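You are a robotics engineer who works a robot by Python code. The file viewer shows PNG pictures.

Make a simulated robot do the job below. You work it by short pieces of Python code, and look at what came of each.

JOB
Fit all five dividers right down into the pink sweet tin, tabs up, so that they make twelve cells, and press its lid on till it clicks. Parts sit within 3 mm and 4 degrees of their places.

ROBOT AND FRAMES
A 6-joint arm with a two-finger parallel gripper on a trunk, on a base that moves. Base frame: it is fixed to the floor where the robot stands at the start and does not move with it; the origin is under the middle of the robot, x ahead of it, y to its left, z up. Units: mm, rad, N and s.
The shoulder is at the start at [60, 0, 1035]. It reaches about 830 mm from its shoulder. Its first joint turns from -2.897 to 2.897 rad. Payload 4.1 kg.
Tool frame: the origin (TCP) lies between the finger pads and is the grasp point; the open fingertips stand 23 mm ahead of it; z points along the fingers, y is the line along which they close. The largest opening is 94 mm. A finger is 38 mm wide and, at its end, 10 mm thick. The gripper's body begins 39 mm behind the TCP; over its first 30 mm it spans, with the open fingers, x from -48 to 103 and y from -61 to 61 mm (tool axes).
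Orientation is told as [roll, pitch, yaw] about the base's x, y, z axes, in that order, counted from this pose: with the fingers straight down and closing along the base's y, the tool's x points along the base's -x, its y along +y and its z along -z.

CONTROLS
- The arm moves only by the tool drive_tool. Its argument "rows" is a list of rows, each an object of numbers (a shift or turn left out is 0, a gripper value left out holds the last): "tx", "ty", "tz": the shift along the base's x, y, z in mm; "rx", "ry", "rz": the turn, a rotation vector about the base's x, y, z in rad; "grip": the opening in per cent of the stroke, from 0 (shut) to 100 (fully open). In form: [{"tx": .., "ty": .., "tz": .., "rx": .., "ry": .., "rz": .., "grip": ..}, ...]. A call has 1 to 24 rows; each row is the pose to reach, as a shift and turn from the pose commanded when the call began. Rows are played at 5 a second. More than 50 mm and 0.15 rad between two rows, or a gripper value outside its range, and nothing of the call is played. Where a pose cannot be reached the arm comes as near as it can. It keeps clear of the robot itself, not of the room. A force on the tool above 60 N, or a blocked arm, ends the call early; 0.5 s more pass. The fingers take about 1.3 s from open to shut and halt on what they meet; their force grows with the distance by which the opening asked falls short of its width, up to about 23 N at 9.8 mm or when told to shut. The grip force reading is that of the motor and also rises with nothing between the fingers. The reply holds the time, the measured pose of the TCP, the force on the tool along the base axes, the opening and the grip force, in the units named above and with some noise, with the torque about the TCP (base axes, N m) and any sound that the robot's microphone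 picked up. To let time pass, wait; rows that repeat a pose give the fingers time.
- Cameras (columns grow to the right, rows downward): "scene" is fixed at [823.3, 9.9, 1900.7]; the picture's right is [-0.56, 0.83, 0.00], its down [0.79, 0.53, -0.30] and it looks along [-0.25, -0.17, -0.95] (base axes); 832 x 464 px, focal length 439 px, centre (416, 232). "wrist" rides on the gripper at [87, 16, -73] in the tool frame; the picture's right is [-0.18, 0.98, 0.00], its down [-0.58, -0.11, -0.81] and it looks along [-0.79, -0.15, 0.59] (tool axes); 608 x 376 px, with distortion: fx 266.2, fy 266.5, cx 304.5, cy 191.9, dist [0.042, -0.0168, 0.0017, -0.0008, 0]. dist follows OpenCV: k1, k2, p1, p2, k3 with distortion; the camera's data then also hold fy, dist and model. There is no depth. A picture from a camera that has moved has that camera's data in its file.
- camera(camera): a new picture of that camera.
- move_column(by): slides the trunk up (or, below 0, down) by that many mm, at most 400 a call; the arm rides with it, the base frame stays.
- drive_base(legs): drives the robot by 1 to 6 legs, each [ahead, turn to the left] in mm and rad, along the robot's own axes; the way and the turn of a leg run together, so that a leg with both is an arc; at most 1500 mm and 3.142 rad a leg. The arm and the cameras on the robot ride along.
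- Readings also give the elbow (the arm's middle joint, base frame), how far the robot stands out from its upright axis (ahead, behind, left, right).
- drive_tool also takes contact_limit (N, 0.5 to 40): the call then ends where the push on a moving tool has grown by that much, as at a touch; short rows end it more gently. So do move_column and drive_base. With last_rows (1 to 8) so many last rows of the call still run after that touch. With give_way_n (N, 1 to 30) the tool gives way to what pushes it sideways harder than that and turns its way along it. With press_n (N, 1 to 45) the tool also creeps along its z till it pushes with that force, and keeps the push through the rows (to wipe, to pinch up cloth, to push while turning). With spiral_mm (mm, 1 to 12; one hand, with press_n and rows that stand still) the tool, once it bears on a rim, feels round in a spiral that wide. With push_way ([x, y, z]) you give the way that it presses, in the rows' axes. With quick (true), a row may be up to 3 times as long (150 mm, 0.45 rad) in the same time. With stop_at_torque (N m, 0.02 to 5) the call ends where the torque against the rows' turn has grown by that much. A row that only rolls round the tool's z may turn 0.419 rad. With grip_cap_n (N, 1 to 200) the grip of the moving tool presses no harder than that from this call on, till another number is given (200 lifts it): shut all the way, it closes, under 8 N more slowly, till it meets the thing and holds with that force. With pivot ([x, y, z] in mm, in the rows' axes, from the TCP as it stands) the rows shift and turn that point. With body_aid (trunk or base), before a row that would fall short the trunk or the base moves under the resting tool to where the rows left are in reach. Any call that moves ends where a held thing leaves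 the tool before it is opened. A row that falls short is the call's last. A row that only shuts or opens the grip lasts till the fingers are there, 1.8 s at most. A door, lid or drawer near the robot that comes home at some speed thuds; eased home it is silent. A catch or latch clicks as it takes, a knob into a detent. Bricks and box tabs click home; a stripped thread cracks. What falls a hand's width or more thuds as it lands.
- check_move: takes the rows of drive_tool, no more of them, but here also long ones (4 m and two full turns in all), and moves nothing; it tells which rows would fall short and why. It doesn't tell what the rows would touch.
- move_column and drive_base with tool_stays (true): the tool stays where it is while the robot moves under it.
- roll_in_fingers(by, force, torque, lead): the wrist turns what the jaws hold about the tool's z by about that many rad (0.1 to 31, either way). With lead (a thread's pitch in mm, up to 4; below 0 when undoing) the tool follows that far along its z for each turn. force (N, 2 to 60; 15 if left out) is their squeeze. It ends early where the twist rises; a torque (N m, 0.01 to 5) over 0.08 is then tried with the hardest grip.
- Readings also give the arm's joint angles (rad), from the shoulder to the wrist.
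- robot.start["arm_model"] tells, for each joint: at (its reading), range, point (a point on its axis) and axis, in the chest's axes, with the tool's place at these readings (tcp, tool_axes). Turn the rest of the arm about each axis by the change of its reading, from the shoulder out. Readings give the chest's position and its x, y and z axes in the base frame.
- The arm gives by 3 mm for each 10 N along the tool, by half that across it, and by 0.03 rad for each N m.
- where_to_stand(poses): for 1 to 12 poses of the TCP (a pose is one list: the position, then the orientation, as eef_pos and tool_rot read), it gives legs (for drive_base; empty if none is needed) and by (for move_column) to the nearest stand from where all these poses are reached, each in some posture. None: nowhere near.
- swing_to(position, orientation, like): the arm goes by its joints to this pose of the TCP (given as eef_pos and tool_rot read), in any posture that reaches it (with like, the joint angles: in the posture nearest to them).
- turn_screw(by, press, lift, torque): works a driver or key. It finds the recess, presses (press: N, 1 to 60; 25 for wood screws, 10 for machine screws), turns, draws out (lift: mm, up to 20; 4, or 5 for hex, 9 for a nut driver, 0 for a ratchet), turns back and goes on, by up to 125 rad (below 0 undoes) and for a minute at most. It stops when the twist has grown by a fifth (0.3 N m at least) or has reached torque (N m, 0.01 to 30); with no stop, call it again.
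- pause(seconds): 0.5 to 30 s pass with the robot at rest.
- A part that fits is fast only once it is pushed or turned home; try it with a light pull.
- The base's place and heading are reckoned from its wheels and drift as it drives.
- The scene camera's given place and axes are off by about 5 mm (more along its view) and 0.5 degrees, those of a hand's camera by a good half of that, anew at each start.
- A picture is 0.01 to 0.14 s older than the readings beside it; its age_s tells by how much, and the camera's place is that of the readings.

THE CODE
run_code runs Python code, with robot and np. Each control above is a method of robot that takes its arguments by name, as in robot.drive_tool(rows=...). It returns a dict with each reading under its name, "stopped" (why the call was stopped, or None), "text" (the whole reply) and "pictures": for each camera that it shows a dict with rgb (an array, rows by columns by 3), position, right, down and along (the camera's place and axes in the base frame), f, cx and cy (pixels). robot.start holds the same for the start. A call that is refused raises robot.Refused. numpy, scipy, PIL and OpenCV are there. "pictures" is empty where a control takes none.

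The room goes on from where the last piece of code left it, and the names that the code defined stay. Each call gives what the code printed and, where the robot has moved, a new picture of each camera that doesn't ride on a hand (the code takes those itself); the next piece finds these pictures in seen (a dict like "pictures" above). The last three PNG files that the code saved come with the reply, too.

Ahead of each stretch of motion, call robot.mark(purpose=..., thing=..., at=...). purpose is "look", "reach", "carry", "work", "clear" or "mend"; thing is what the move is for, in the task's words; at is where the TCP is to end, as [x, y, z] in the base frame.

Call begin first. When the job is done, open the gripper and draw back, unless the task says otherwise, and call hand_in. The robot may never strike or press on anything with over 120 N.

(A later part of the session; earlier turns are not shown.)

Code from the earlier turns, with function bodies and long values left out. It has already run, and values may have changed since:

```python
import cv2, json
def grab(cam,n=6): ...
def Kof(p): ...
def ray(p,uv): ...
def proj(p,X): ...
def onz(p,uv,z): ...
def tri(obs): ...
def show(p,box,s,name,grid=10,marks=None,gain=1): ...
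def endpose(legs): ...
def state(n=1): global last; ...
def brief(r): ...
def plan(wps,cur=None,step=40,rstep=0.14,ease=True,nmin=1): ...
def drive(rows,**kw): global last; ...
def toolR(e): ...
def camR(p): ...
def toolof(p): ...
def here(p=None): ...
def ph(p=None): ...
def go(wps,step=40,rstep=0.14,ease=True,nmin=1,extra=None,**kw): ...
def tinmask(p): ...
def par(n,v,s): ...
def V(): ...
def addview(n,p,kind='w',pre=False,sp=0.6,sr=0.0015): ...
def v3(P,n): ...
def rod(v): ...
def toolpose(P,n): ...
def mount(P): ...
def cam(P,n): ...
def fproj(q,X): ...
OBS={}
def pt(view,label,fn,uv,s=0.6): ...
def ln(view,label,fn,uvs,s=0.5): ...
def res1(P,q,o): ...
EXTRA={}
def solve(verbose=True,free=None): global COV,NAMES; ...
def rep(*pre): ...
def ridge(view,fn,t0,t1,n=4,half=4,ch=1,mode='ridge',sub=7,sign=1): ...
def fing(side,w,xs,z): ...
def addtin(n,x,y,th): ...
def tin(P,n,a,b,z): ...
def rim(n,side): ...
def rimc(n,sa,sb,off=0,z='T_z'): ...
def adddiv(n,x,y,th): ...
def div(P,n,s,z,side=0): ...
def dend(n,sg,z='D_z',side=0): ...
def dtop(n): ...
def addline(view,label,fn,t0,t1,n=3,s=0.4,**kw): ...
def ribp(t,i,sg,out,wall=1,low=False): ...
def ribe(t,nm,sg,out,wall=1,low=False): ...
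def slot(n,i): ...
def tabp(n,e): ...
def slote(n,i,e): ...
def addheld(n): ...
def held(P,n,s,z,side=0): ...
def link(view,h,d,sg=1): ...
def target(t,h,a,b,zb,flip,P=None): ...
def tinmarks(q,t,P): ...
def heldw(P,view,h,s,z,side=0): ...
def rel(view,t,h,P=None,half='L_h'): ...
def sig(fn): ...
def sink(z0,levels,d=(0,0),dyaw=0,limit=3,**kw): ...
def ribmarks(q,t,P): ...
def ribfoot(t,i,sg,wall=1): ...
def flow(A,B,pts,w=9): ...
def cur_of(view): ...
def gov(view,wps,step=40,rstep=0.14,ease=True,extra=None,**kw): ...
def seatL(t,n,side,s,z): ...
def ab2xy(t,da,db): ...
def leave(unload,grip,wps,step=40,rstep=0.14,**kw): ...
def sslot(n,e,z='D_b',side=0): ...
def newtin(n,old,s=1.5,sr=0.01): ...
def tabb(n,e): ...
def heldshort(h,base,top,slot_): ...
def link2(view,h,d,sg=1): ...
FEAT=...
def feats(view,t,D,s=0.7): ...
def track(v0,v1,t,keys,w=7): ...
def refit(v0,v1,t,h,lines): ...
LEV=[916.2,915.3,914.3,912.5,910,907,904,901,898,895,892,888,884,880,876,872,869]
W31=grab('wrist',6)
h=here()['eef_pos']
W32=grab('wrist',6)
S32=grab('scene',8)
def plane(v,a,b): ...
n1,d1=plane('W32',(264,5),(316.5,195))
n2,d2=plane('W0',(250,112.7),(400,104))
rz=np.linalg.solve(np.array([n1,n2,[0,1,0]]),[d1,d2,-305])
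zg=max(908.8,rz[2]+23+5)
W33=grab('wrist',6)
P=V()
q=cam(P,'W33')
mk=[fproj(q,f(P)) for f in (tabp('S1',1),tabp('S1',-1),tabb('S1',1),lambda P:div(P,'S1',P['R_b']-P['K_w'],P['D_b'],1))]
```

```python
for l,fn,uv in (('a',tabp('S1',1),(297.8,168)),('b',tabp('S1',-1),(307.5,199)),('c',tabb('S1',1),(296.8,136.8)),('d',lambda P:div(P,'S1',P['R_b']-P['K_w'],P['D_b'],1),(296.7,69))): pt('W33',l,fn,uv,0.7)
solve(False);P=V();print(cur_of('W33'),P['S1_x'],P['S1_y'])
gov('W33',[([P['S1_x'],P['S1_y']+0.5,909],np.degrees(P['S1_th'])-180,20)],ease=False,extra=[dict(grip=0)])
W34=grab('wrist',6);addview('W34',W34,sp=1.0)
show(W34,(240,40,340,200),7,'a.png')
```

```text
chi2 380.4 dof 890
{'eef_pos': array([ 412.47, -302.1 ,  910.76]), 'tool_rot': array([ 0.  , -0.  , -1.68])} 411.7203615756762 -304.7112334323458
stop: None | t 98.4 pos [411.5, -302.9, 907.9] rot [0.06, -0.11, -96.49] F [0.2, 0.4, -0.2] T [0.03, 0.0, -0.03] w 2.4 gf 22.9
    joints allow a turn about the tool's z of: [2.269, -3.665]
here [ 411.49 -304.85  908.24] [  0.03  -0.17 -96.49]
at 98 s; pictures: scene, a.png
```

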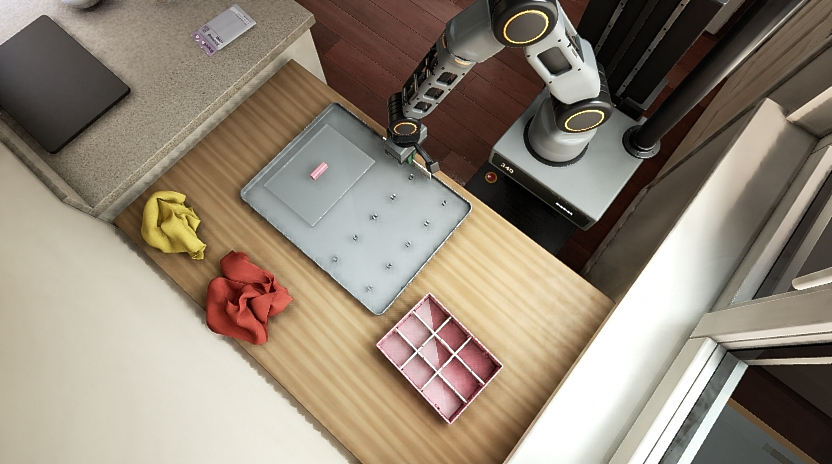

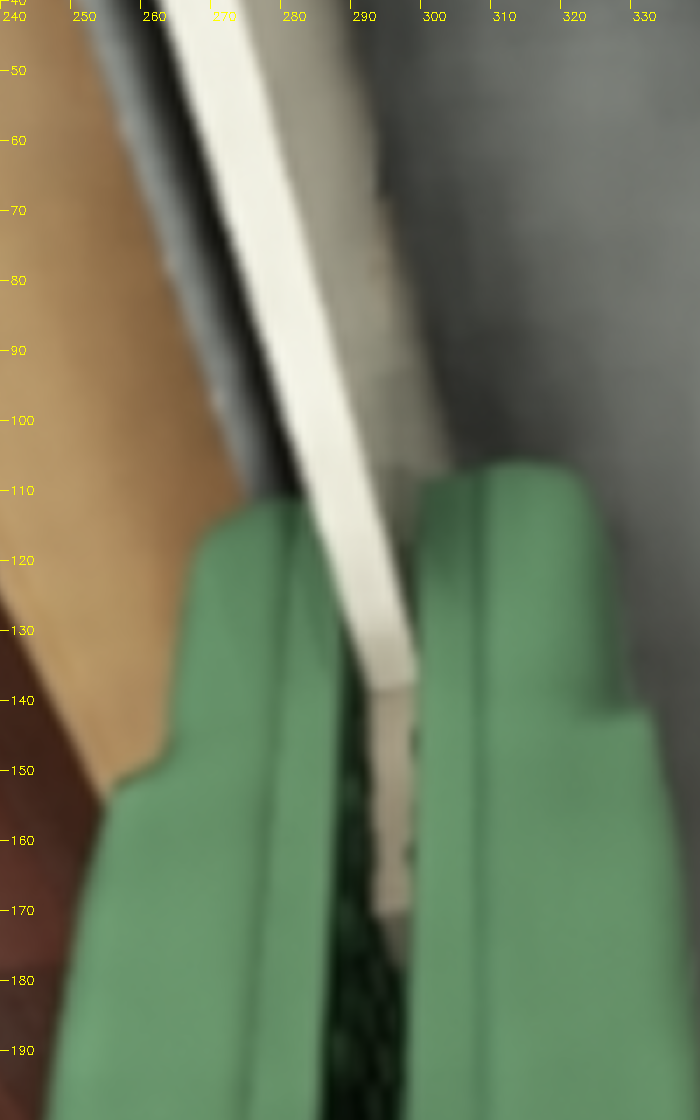

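```python
heldshort('h5',(296.2,138.2),(297.3,170.3),(295.7,68.3))
EXTRA['h5']=link2('W34','h5','S1',-1)
solve(False);rep('h3','h4','h5');P=V()
print('earlier contacts',rel('W22','t3','h3',half='S_h')[1],rel('W30','t4','h4',half='S_h')[1])
X,yaw=target('t5','h5',P['R_3']+0.4,1.0,P['T_z']+8,-90);print(X,yaw)
robot.mark(purpose='carry',thing='third short divider',at=[float(v) for v in target('t5','h5',P['R_3'],1,P['T_fl'],-90)[0]])
h=here()['eef_pos']
go([(h+[0,0,22],-96.5,0),(h+[6,6,52],-94,0),([460,-250,983],-83,0),([772,82,983],-16,0),(X,yaw,0)],step=36,rstep=0.13)
W35=grab('wrist',8);S35=grab('scene',10);addview('W35',W35,sp=1.2);addview('S35',S35,'s')
P=V();q=cam(P,'W35')
ks=['n_t0','n_t1','f_e0','f_e1','f_t0','f_t1','n_e1','fl_hi'];mk=[fproj(q,FEAT[k]('t5')(P)) for k in ks];print(dict(zip(ks,np.round(mk,1).tolist())))
show(W35,(40,0,280,225),5.5,'a.png',marks=mk);show(W35,(260,0,460,225),5.5,'b.png',marks=mk)
```

```text
chi2 382.0 dof 900
h3_s 1.20±0.47; h3_z 10.96±0.70; h3_y -0.05±0.10; h3_tl 0.03±0.17; h3_r 0.01±0.11
h4_s 0.24±0.51; h4_z 11.95±0.77; h4_y -0.01±0.10; h4_tl 0.10±0.17; h4_r 0.00±0.11
h5_s 0.26±0.51; h5_z 10.35±0.76; h5_y -0.04±0.10; h5_tl 0.07±0.17; h5_r 0.01±0.11
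earlier contacts [-40.34   0.27 915.04] [ 22.72   0.63 915.3 ]
[791.19 101.05 965.57] -11.516640423415794
stop: None | t 102.8 pos [790.7, 100.4, 965.1] rot [0.23, 0.11, -11.97] F [0.0, 0.0, -0.5] T [-0.03, 0.01, 0.0] w 2.4 gf 22.9
    joints allow a turn about the tool's z of: [2.618, -3.316]
here [791.68 100.32 965.38] [  0.29   0.16 -11.96]
{'n_t0': [[112.7, 85.0]], 'n_t1': [[153.0, 77.3]], 'f_e0': [[69.9, 160.4]], 'f_e1': [[371.0, 113.8]], 'f_t0': [[175.9, 158.1]], 'f_t1': [[207.2, 153.6]], 'n_e1': [[372.3, 18.3]], 'fl_hi': [[365.4, 139.0]]}
at 103 s; pictures: scene, a.png, b.png
```

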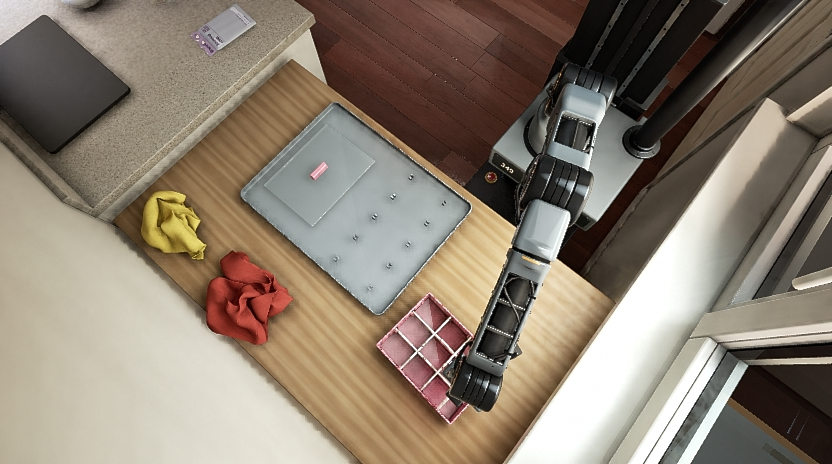

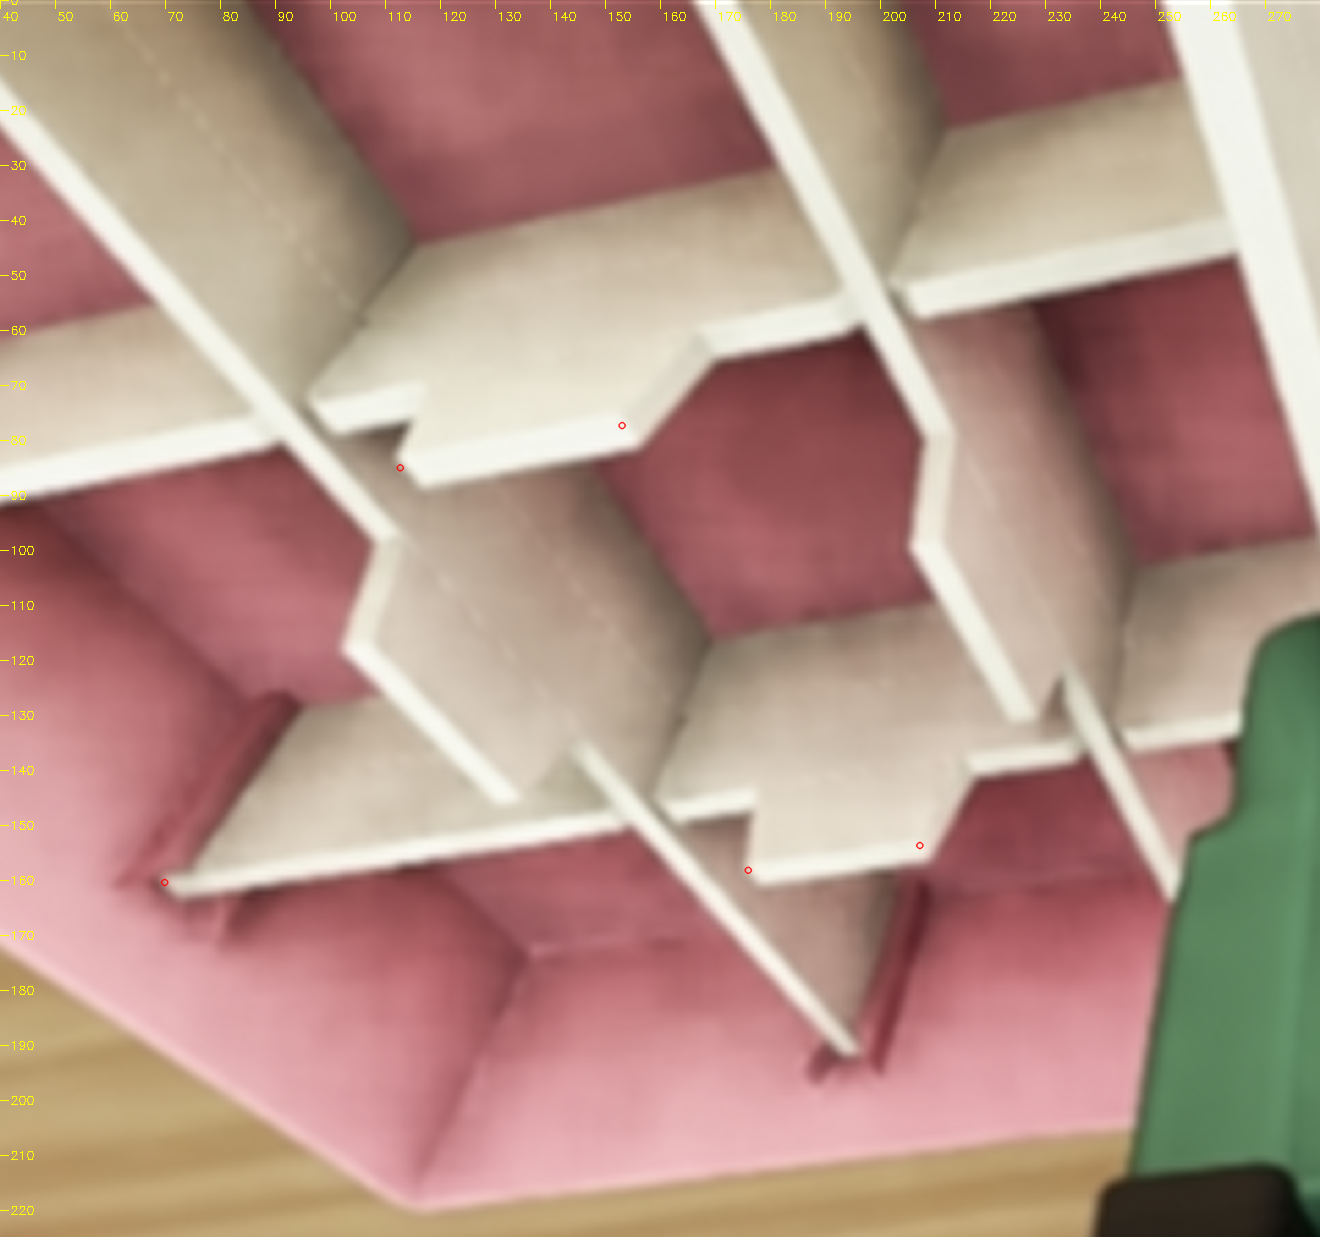

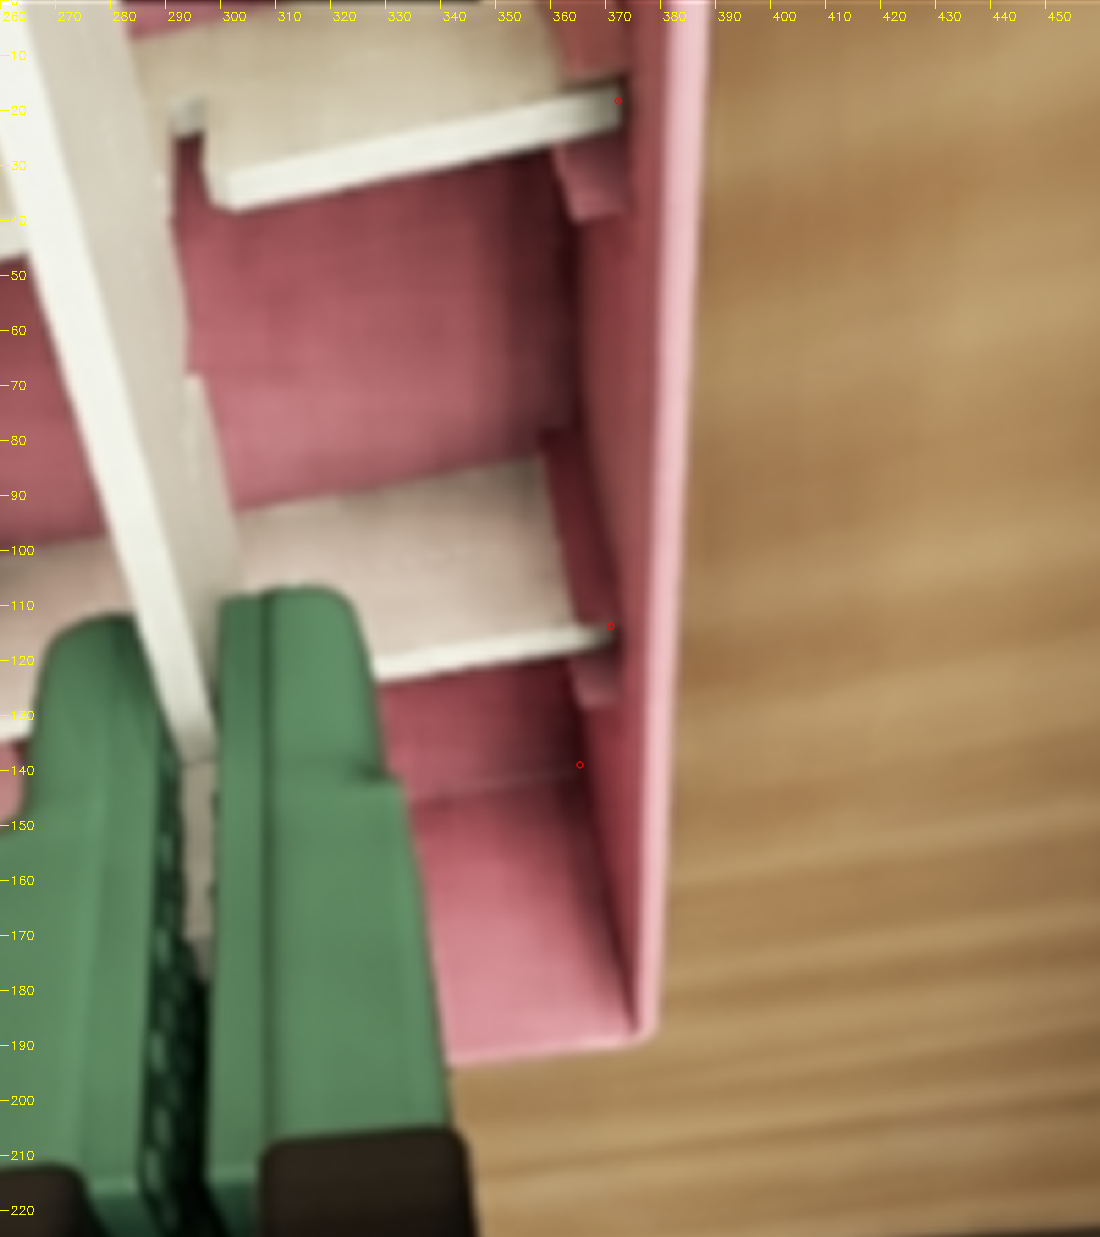

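```python
feats('W35','t5',dict(n_t0=(114.3,86),n_t1=(154.3,78.3),f_e0=(70.5,161.5),f_t0=(176.8,159),f_t1=(208.3,154.5),f_e1=(371.3,115.3),n_e1=(372.5,19.3)))
solve(False)
addline('W35','far',rim('t5','far'),0.88,0.98,n=2,half=2.5);addline('W35','far2',rim('t5','far'),0.04,0.5,n=3,half=2.5);addline('W35','lo',rim('t5','lo'),0.62,0.95,n=3,half=2.5);addline('W35','hi',rim('t5','hi'),0.4,0.96,n=4,half=2.5)
solve(False);r=rel('W35','t5','h5',half='S_h');print(r,V()['R_3']);print('earlier contacts',rel('W22','t3','h3',half='S_h')[1],rel('W30','t4','h4',half='S_h')[1]);rep('W35')
P=V();q=cam(P,'S35');e=fproj(q,heldw(P,'W35','h5',P['S_h'],P['D_z']))[0]
show(q,(int(e[0])-12,int(e[1])-20,int(e[0])+20,int(e[1])+12),28,'c.png',marks=[e]+tinmarks(q,'t5',P),gain=0.9)
```

```text
chi2 384.7 dof 914
chi2 395.7 dof 926
[[ 71.74 -78.59 922.91]
 [ 71.15   0.99 922.56]
 [ 70.56  80.57 922.2 ]] 71.81943427491866
earlier contacts [-40.39   0.24 915.06] [ 22.7    0.58 915.34]
W35_tx -0.51±0.46; W35_rx -0.01±0.07; W35_ty -0.43±0.46; W35_ry 0.03±0.08; W35_tz -0.50±0.38; W35_rz 0.00±0.08
at 103 s; pictures: c.png
```

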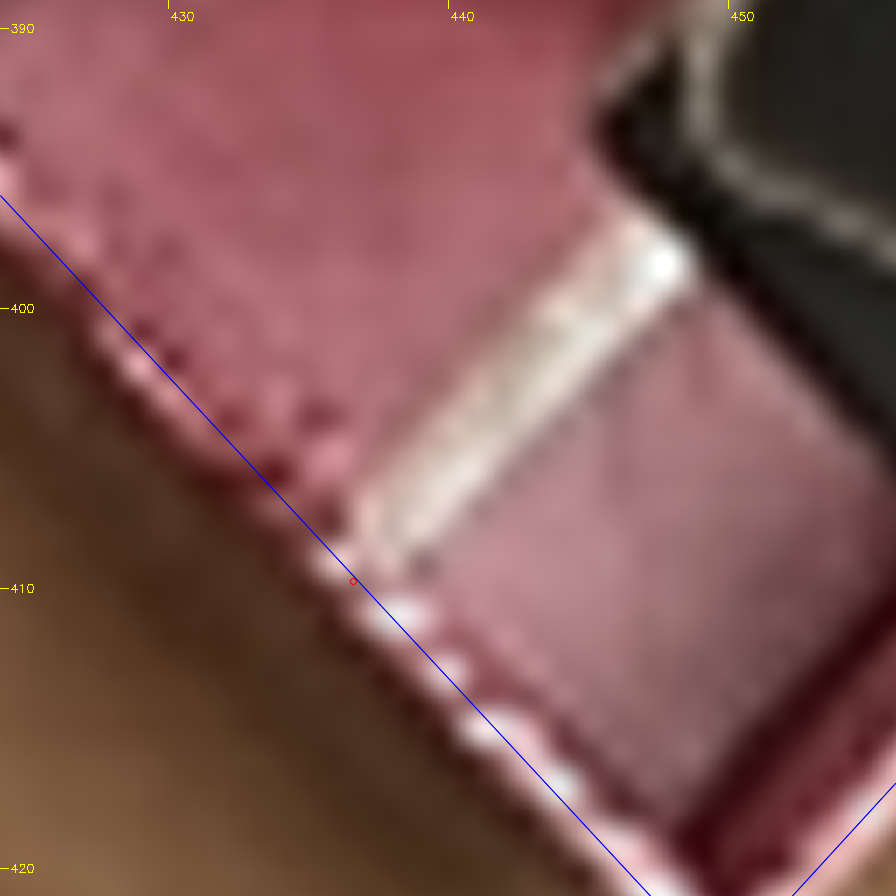

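```python
LEV=[920.5,919,917.5,916,914.5,912.5,910,907,904,901,898,895,892,888,884,880,876,872,869]
r=sink(922.5,LEV,d=ab2xy('t5',0.4,0.6),dyaw=0.35,limit=5)
if here()['eef_pos'][2]<917:
    robot.mark(purpose='work',thing='third short divider',at=[791,101,908])
    r=drive([dict(tz=0.)]*7,press_n=16);ph()
W36=grab('wrist',6)
show(W36,(0,0,608,250),2.4,'a.png',grid=20)
```

```text
stop: None | t 107.0 pos [794.0, 100.3, 910.6] rot [0.29, 0.17, -11.57] F [-0.4, -0.6, 0.0] T [-0.04, -0.02, -0.06] w 2.4 gf 23.0
    joints allow a turn about the tool's z of: [2.618, -3.316]
here [792.45 100.81 910.61] [  0.29   0.21 -11.56]
stop: None | t 108.6 pos [793.6, 101.3, 907.8] rot [0.34, 0.06, -11.57] F [-3.2, -0.5, 14.4] T [-0.06, 0.14, -0.06] w 2.4 gf 22.9
    mean force: [-2.24, -0.97, 12.23]
    joints allow a turn about the tool's z of: [2.618, -3.316]
here [793.68 101.36 908.06] [  0.36  -0.04 -11.53]
at 109 s; pictures: scene, a.png
```

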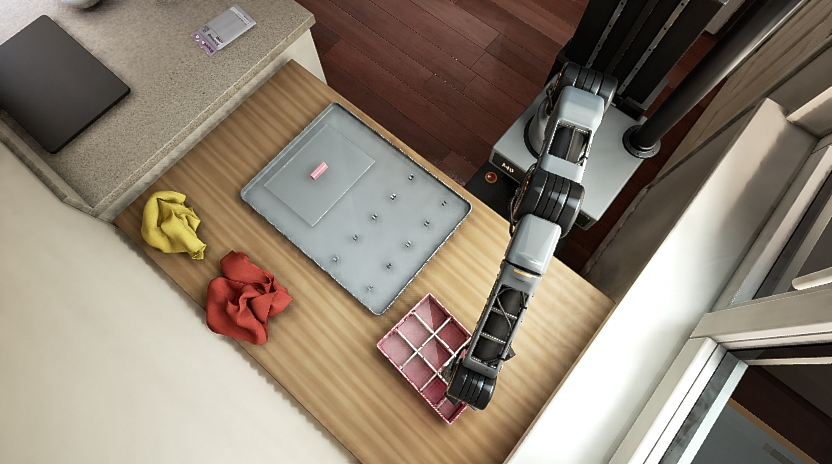

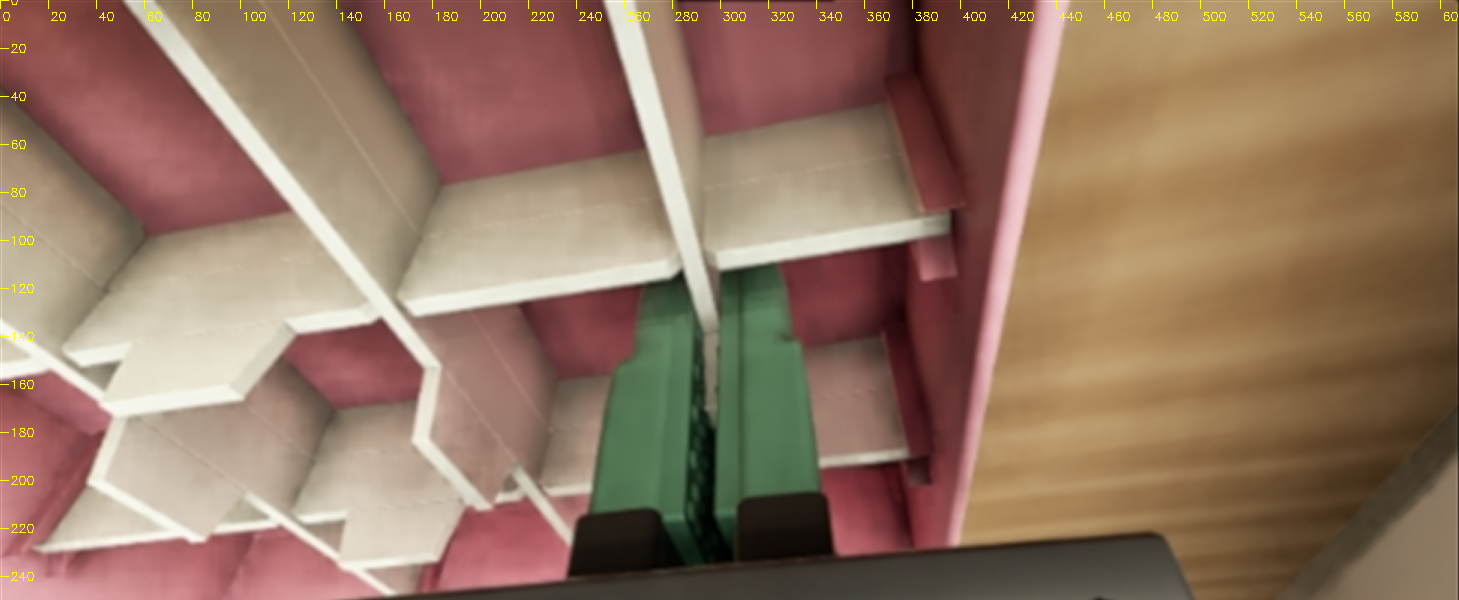

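```python
par('C_a',116,4);par('C_b',86,4);par('C_z',874,5);par('C_x',565,15);par('C_y',-467,15);par('C_th',np.radians(-6.3),0.05);par('C_ha',24,4);par('C_hb',6,2);par('C_hz',889,5);par('C_zb',865,2)
def lid(P,a,b,z):
    c,s=np.cos(P['C_th']),np.sin(P['C_th']);return np.array([P['C_x']+a*c-b*s,P['C_y']+a*s+b*c,z])
def lidc(sa,sb,z='C_z'): return lambda P:lid(P,sa*P['C_a'],sb*P['C_b'],P[z])
def lide(e,z='C_z'): return lambda P:[lidc(*c,z)(P) for c in {'+b':((-1,1),(1,1)),'-b':((-1,-1),(1,-1)),'+a':((1,-1),(1,1)),'-a':((-1,-1),(-1,1))}[e]]
def hdl(sa,sb,z): return lambda P:lid(P,sa*P['C_ha'],sb*P['C_hb'],P[z])
for c,uv in (((-1,-1),(326.3,123.3)),((-1,1),(374.7,161)),((1,1),(312,226.3)),((1,-1),(263.5,185))): pt('S0','lid%d%d'%c,lidc(*c),uv,0.7)
pt('W32','lc',lidc(-1,1),(393.8,144.5),0.8);pt('W32','lcb',lidc(-1,1,'C_zb'),(391.7,134),0.8)
ln('W32','le',lide('+b'),[(420,141),(600,116.5)],0.8);ln('W24','le',lide('+b'),[(360,109.5),(600,73.5)],0.8);ln('W24','leb',lide('+b','C_zb'),[(360,98.5),(600,61)],1)
pt('W24','lc2',lidc(1,-1),(587.5,219.5),1.2)
pt('W2','lc',lidc(1,1),(33.5,53.5),1.5)
for v,L in (('W24',(((-1,1,'C_z'),(460.5,177.7)),((1,1,'C_z'),(529,171.3)),((1,1,'C_hz'),(540,188)),((-1,-1,'C_hz'),(464.3,203.7)),((1,-1,'C_hz'),(531.7,198.3)),((-1,-1,'C_z'),(456.5,187.5)))),
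            ('W32',(((-1,1,'C_z'),(496.5,196.3)),((1,1,'C_z'),(560,190.3)),((1,1,'C_hz'),(571,206)),((-1,-1,'C_hz'),(500.5,219.5)),((1,-1,'C_hz'),(562,214.5)),((-1,-1,'C_z'),(492,203.5))))):
    for j,(a,uv) in enumerate(L): pt(v,'hd%d'%j,hdl(*a),uv,1.0)
pt('S0','hdc',lambda P:lid(P,0,0,P['C_hz']),(317.3,169.7),0.7)
solve(False);rep('C_');P=V()
for (v,l),o in OBS.items():
    if l.startswith(('lid','lc','le','hd')): print(v,l,res1(P,cam(P,v),o))
```

```text
chi2 426.9 dof 974
C_a 116.29±0.55; C_b 86.83±0.55; C_z 875.60±0.88; C_x 567.24±0.63; C_y -468.71±0.95; C_th -6.11±0.19; C_ha 23.93±0.24; C_hb 6.24±0.34; C_hz 892.73±0.87; C_zb 864.77±1.04
S0 lid-1-1 [-0.19 -0.66]
S0 lid-11 [ 0.16 -0.51]
S0 lid11 [ 0.13 -0.13]
S0 lid1-1 [-0.45 -0.47]
W32 lc [0.86 0.11]
W32 lcb [0.15 0.37]
W32 le [-0.19 -0.72]
W24 le [-0.14  0.52]
W24 leb [-0.11  0.59]
W24 lc2 [0.77 0.54]
W2 lc [-3.37  3.77]
W24 hd0 [ 0.34 -0.52]
W24 hd1 [-0.51 -1.13]
W24 hd2 [ 0.09 -0.04]
W24 hd3 [-0.46 -0.25]
W24 hd4 [-0.02 -0.75]
W24 hd5 [ 0.11 -1.05]
W32 hd0 [ 0.12 -0.47]
W32 hd1 [-0.85 -0.24]
W32 hd2 [-0.05  0.88]
W32 hd3 [-0.87  0.15]
W32 hd4 [0.35 0.31]
W32 hd5 [-0.44  0.07]
S0 hdc [ 0.61 -0.19]
at 109 s; pictures: none, as the robot has not moved
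```

```python
OBS.pop(('W2','lc'))
robot.mark(purpose='clear',thing='third short divider',at=[793,101,958])
h=here()['eef_pos']
leave(7,15,[([h[0],h[1],958],-11.5,15)],step=22)
P=V()
robot.mark(purpose='reach',thing='lid',at=[float(P['C_x']),float(P['C_y']),901])
go([([782,70,972],-11.2,34),([575,-445,958],-6.3,34),([P['C_x'],P['C_y'],938],np.degrees(P['C_th']),34)])
W37=grab('wrist',8);S37=grab('scene',10);addview('W37',W37,sp=1.0);addview('S37',S37,'s');P=V();q=cam(P,'W37')
mk=[fproj(q,f(P)) for f in (lidc(1,1),lidc(1,-1),lidc(1,1,'C_zb'),lidc(1,-1,'C_zb'),hdl(-1,1,'C_z'),hdl(-1,-1,'C_z'),hdl(-1,1,'C_hz'),hdl(-1,-1,'C_hz'),hdl(1,1,'C_hz'),hdl(1,-1,'C_hz'))]
print(np.array(mk).reshape(-1,2))
show(W37,(0,0,608,250),2.4,'a.png',grid=20,marks=mk);show(S37,(365,280,515,435),7,'b.png');show(W37,(240,30,380,200),7,'c.png',marks=mk)
```

```text
stop: None | t 110.6 pos [792.2, 101.8, 954.4] rot [0.34, 0.06, -11.57] F [0.5, -0.6, 0.5] T [-0.04, 0.0, 0.01] w 14.1 gf 0.1
    joints allow a turn about the tool's z of: [2.618, -3.316]
here [791.55 101.13 954.95] [  0.32   0.1  -11.62]
stop: None | t 114.5 pos [569.7, -467.1, 937.1] rot [-0.29, -0.29, -5.84] F [0.8, -0.5, 0.0] T [0.01, 0.0, -0.01] w 31.4 gf 0.0
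    joints allow a turn about the tool's z of: [3.665, -2.094]
here [ 569.21 -467.48  936.31] [-0.19 -0.24 -5.8 ]
[[428.09 196.12]
 [233.96 214.28]
 [424.71 185.89]
 [235.79 204.64]
 [304.01  44.11]
 [278.28  48.92]
 [303.78  63.59]
 [275.91  68.48]
 [318.83 143.68]
 [297.73 146.41]]
at 115 s; pictures: scene, a.png, b.png, c.png
```

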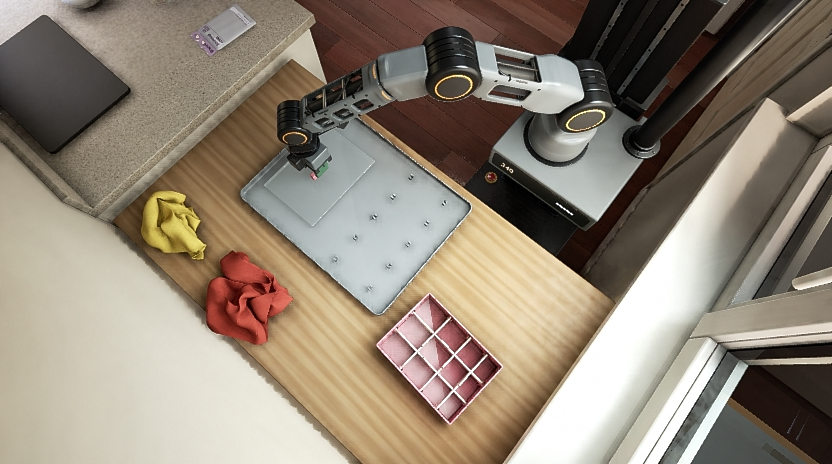

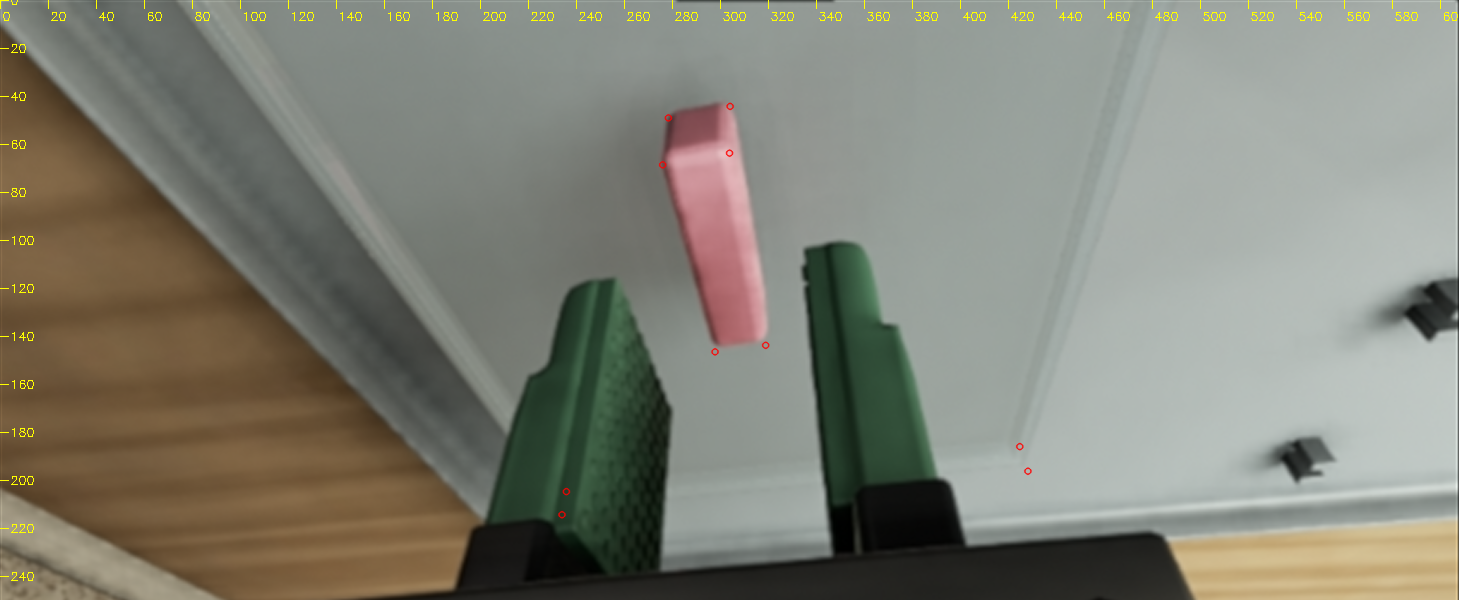

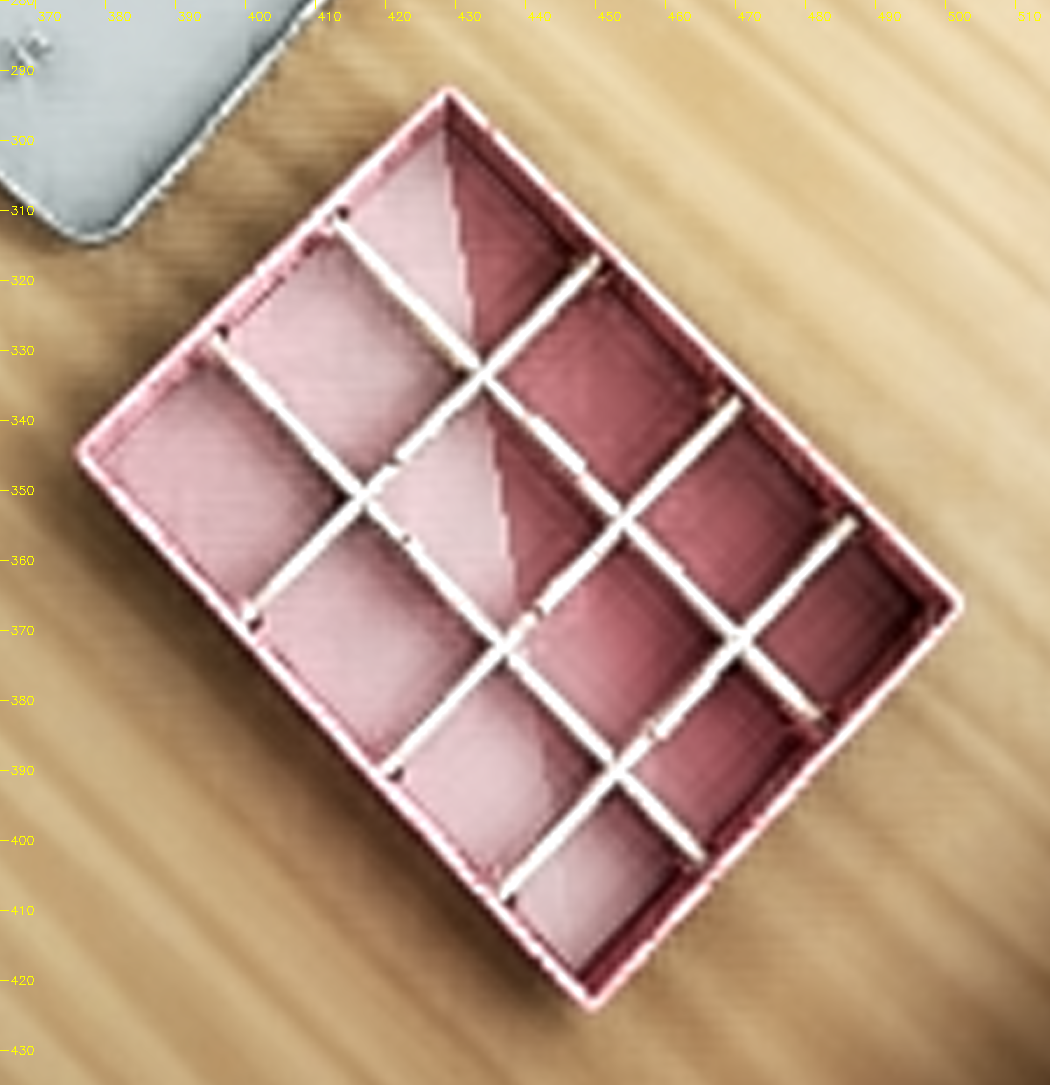

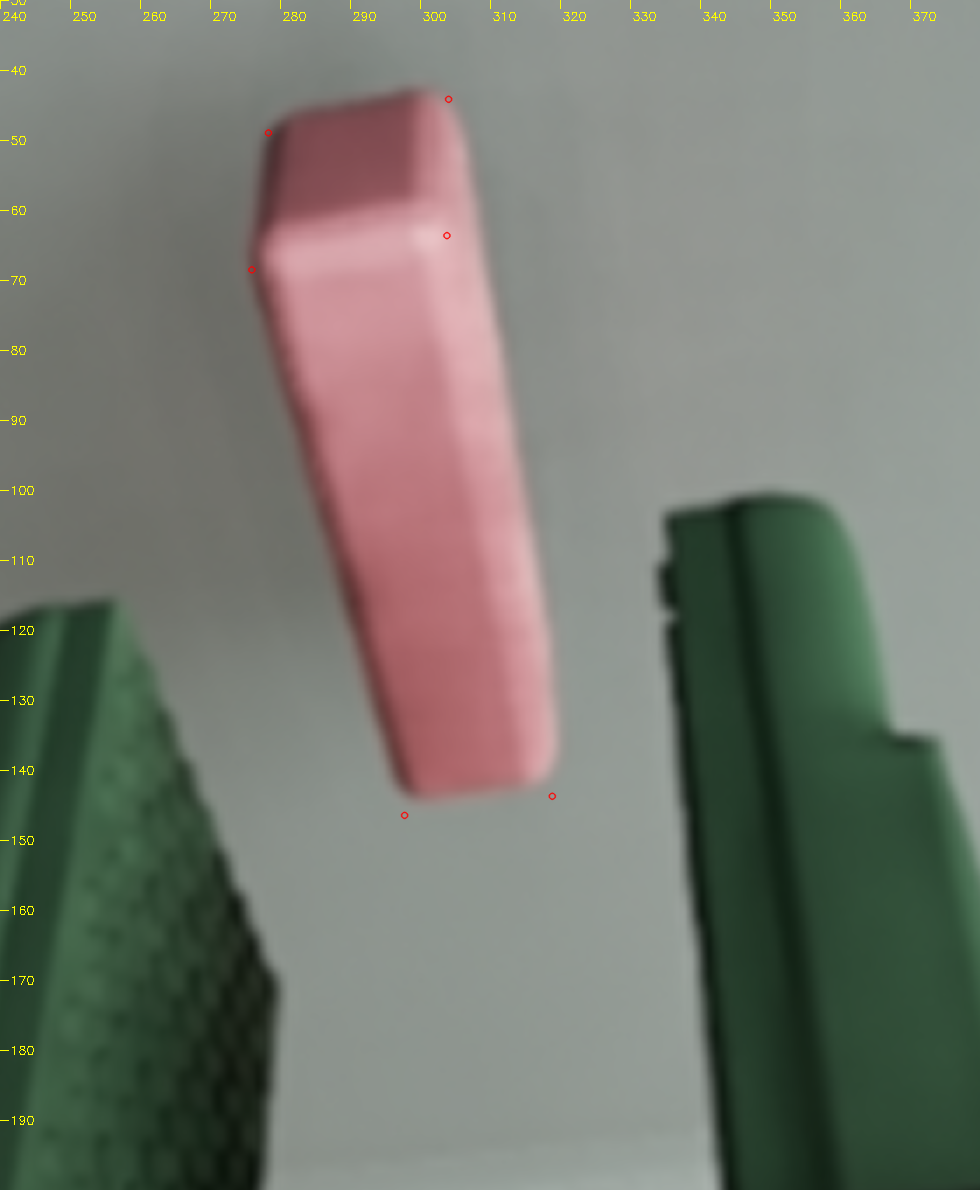

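```python
def hdle(e,z): return lambda P:[hdl(*c,z)(P) for c in {'+b':((-1,1),(1,1)),'-b':((-1,-1),(1,-1)),'+a':((1,-1),(1,1)),'-a':((-1,-1),(-1,1))}[e]]
ln('W37','h1',hdle('-a','C_z'),[(282,46),(299,42.8)],1.0);ln('W37','h2',hdle('-b','C_hz'),[(277.5,75),(295.3,138)],0.9);ln('W37','h3',hdle('+a','C_hz'),[(301,145),(315,143.3)],1.0);ln('W37','h4',hdle('+b','C_z'),[(306.5,52),(318,118)],1.0)
newtin('t6','t5')
for side in ('lo','far','near','hi'): addline('S37',side,rim('t6',side),0.06,0.94,n=4,half=2.5,s=0.4)
solve(False);rep('C_','W37','t6');P=V();print(cur_of('W37'))
def enh(p,k=6):
    q=dict(p);g=p['rgb'].astype(np.float32);q['rgb']=128+k*(cv2.GaussianBlur(g,(0,0),0.7)-cv2.GaussianBlur(g,(0,0),8));return q
q=cam(P,'W37');show(enh(q),(40,0,520,230),3,'b.png',grid=20,marks=[fproj(q,f(P)) for f in (lidc(1,1),lidc(1,1,'C_zb'))]+[fproj(q,lid(P,a,sb*P['C_b'],P[z])) for a in (-10,40) for sb in (1,-1) for z in ('C_z','C_zb')])
gov('W37',[([P['C_x'],P['C_y'],901],np.degrees(P['C_th']),34)],step=13,contact_limit=4)
W38=grab('wrist',8);addview('W38',W38,sp=1.0);P=V();q=cam(P,'W38')
mk=[fproj(q,f(P)) for f in (hdl(-1,1,'C_z'),hdl(-1,-1,'C_z'),hdl(-1,1,'C_hz'),hdl(-1,-1,'C_hz'),hdl(1,1,'C_hz'),hdl(1,-1,'C_hz'))]
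show(W38,(240,60,380,230),6,'c.png',marks=mk,gain=1.3);print(np.array(mk).reshape(-1,2))
```

```text
chi2 419.3 dof 996
C_a 116.60±0.55; C_b 86.82±0.50; C_z 875.87±0.84; C_x 567.17±0.57; C_y -468.64±0.76; C_th -6.24±0.19; C_ha 23.98±0.22; C_hb 6.44±0.21; C_hz 892.93±0.82; C_zb 865.05±1.01
W37_tx 0.78±0.66; W37_rx -0.00±0.09; W37_ty -0.23±0.69; W37_ry -0.00±0.09; W37_tz 0.17±0.80; W37_rz -0.00±0.09
t6_x 776.80±0.43; t6_y 30.48±0.42; t6_th 78.32±0.24
{'eef_pos': array([ 569.99, -467.72,  936.48]), 'tool_rot': array([-0. , -0. , -0.1])}
stop: None | t 116.3 pos [566.4, -466.7, 901.3] rot [0.17, 0.17, -6.36] F [0.6, -0.2, 0.2] T [-0.03, -0.02, -0.02] w 31.4 gf 0.1
    joints allow a turn about the tool's z of: [3.665, -2.094]
here [ 565.58 -466.69  902.91] [ 0.26  0.14 -6.3 ]
[[303.96  93.96]
 [273.65  99.08]
 [303.98 121.  ]
 [270.7  126.1 ]
 [321.43 194.86]
 [297.04 197.57]]
at 116 s; pictures: scene, b.png, c.png
```

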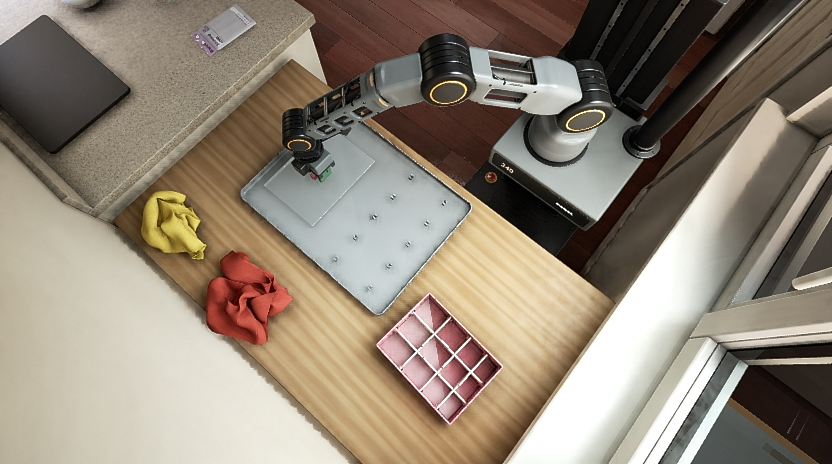

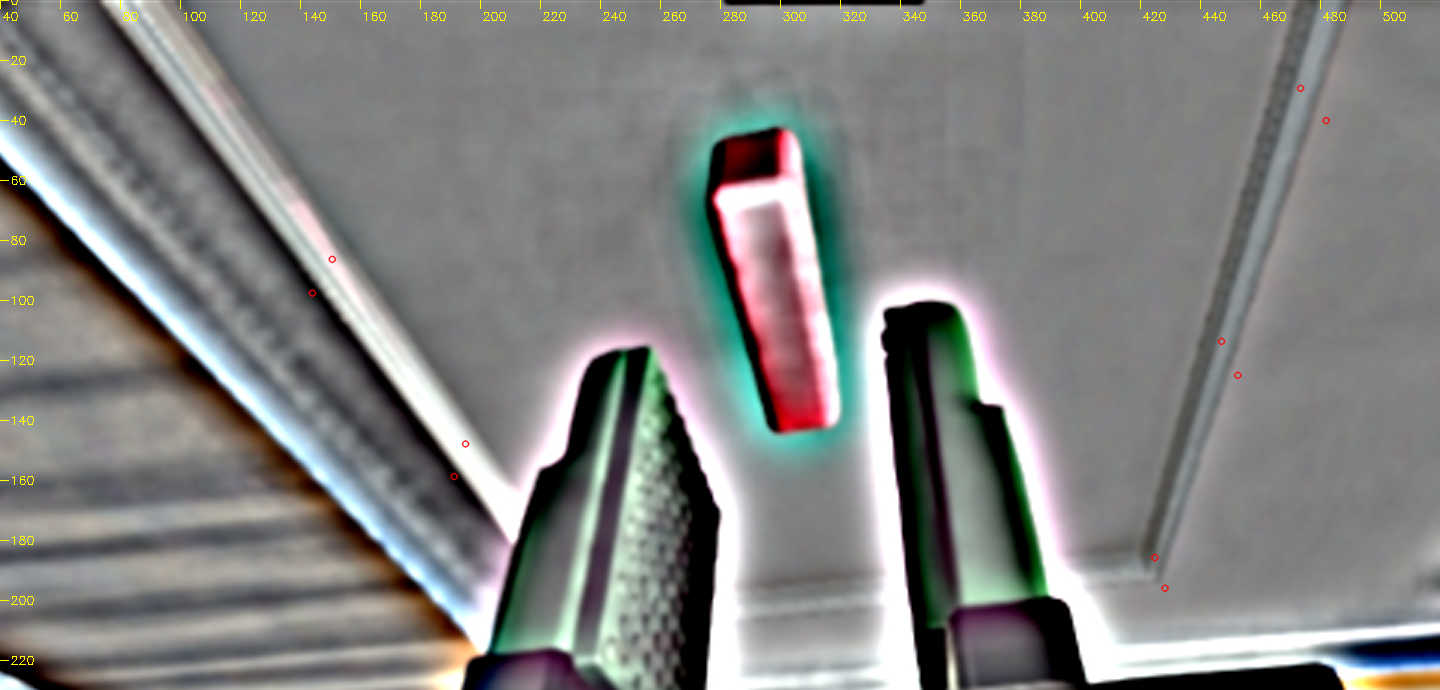

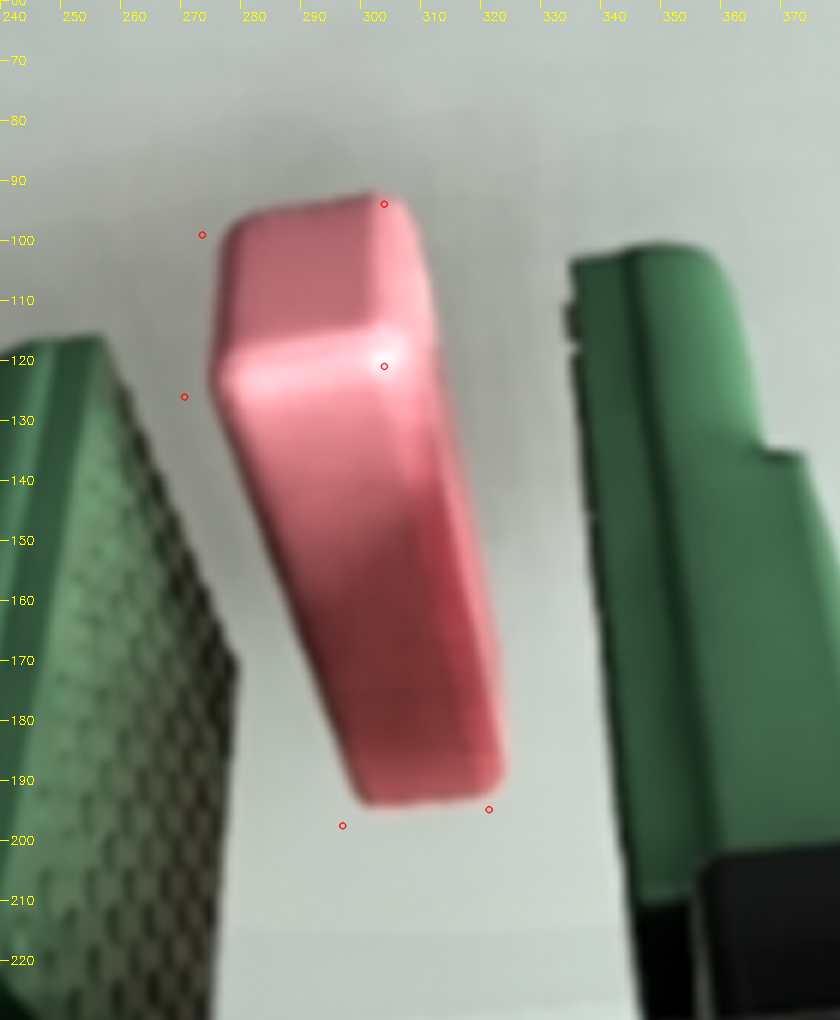

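```python
ln('W38','h1',hdle('-a','C_z'),[(283,95),(301,91.8)],1.0);ln('W38','h2',hdle('-b','C_hz'),[(277,132),(297.5,189)],0.9);ln('W38','h3',hdle('+a','C_hz'),[(303,195.6),(318,194)],1.0);ln('W38','h4',hdle('+b','C_z'),[(310,102),(323,165)],1.0)
solve(False);rep('C_','W38');P=V();print(cur_of('W38'))
gov('W38',[([P['C_x'],P['C_y'],900.3],np.degrees(P['C_th']),34)],ease=False,extra=[dict(grip=0)])
W39=grab('wrist',10);addview('W39',W39,sp=1.0);S39=grab('scene',10);P=V();q=cam(P,'W39')
mk=[fproj(q,f(P)) for f in (hdl(-1,1,'C_z'),hdl(-1,-1,'C_z'),hdl(-1,1,'C_hz'),hdl(-1,-1,'C_hz'))]
show(W39,(240,60,380,230),6,'c.png',marks=mk,gain=1.3);print(np.array(mk).reshape(-1,2))
show(enh(q),(0,0,608,250),2.4,'b.png',grid=20,marks=[fproj(q,lid(P,a,sb*P['C_b'],P[z])) for a in (-10,40) for sb in (1,-1) for z in ('C_z','C_zb')])
```

```text
chi2 422.5 dof 1004
C_a 116.38±0.53; C_b 86.60±0.47; C_z 876.02±0.81; C_x 566.91±0.54; C_y -468.07±0.64; C_th -6.23±0.19; C_ha 23.95±0.21; C_hb 6.48±0.16; C_hz 893.10±0.77; C_zb 865.23±0.98
W38_tx 0.53±0.65; W38_rx -0.00±0.09; W38_ty -1.20±0.59; W38_ry -0.00±0.09; W38_tz 0.34±0.70; W38_rz -0.00±0.09
{'eef_pos': array([ 566.11, -467.89,  903.25]), 'tool_rot': array([ 0.  ,  0.  , -0.11])}
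stop: None | t 117.4 pos [566.8, -468.0, 899.3] rot [-0.06, 0.52, -6.25] F [-0.8, -0.1, -0.7] T [0.01, 0.01, 0.06] w 13.6 gf 23.0
    joints allow a turn about the tool's z of: [3.665, -2.094]
here [ 567.08 -468.16  900.37] [-0.15  0.44 -6.43]
[[308.03  92.96]
 [276.54  98.23]
 [308.09 120.72]
 [273.38 125.95]]
at 117 s; pictures: scene, c.png, b.png
```

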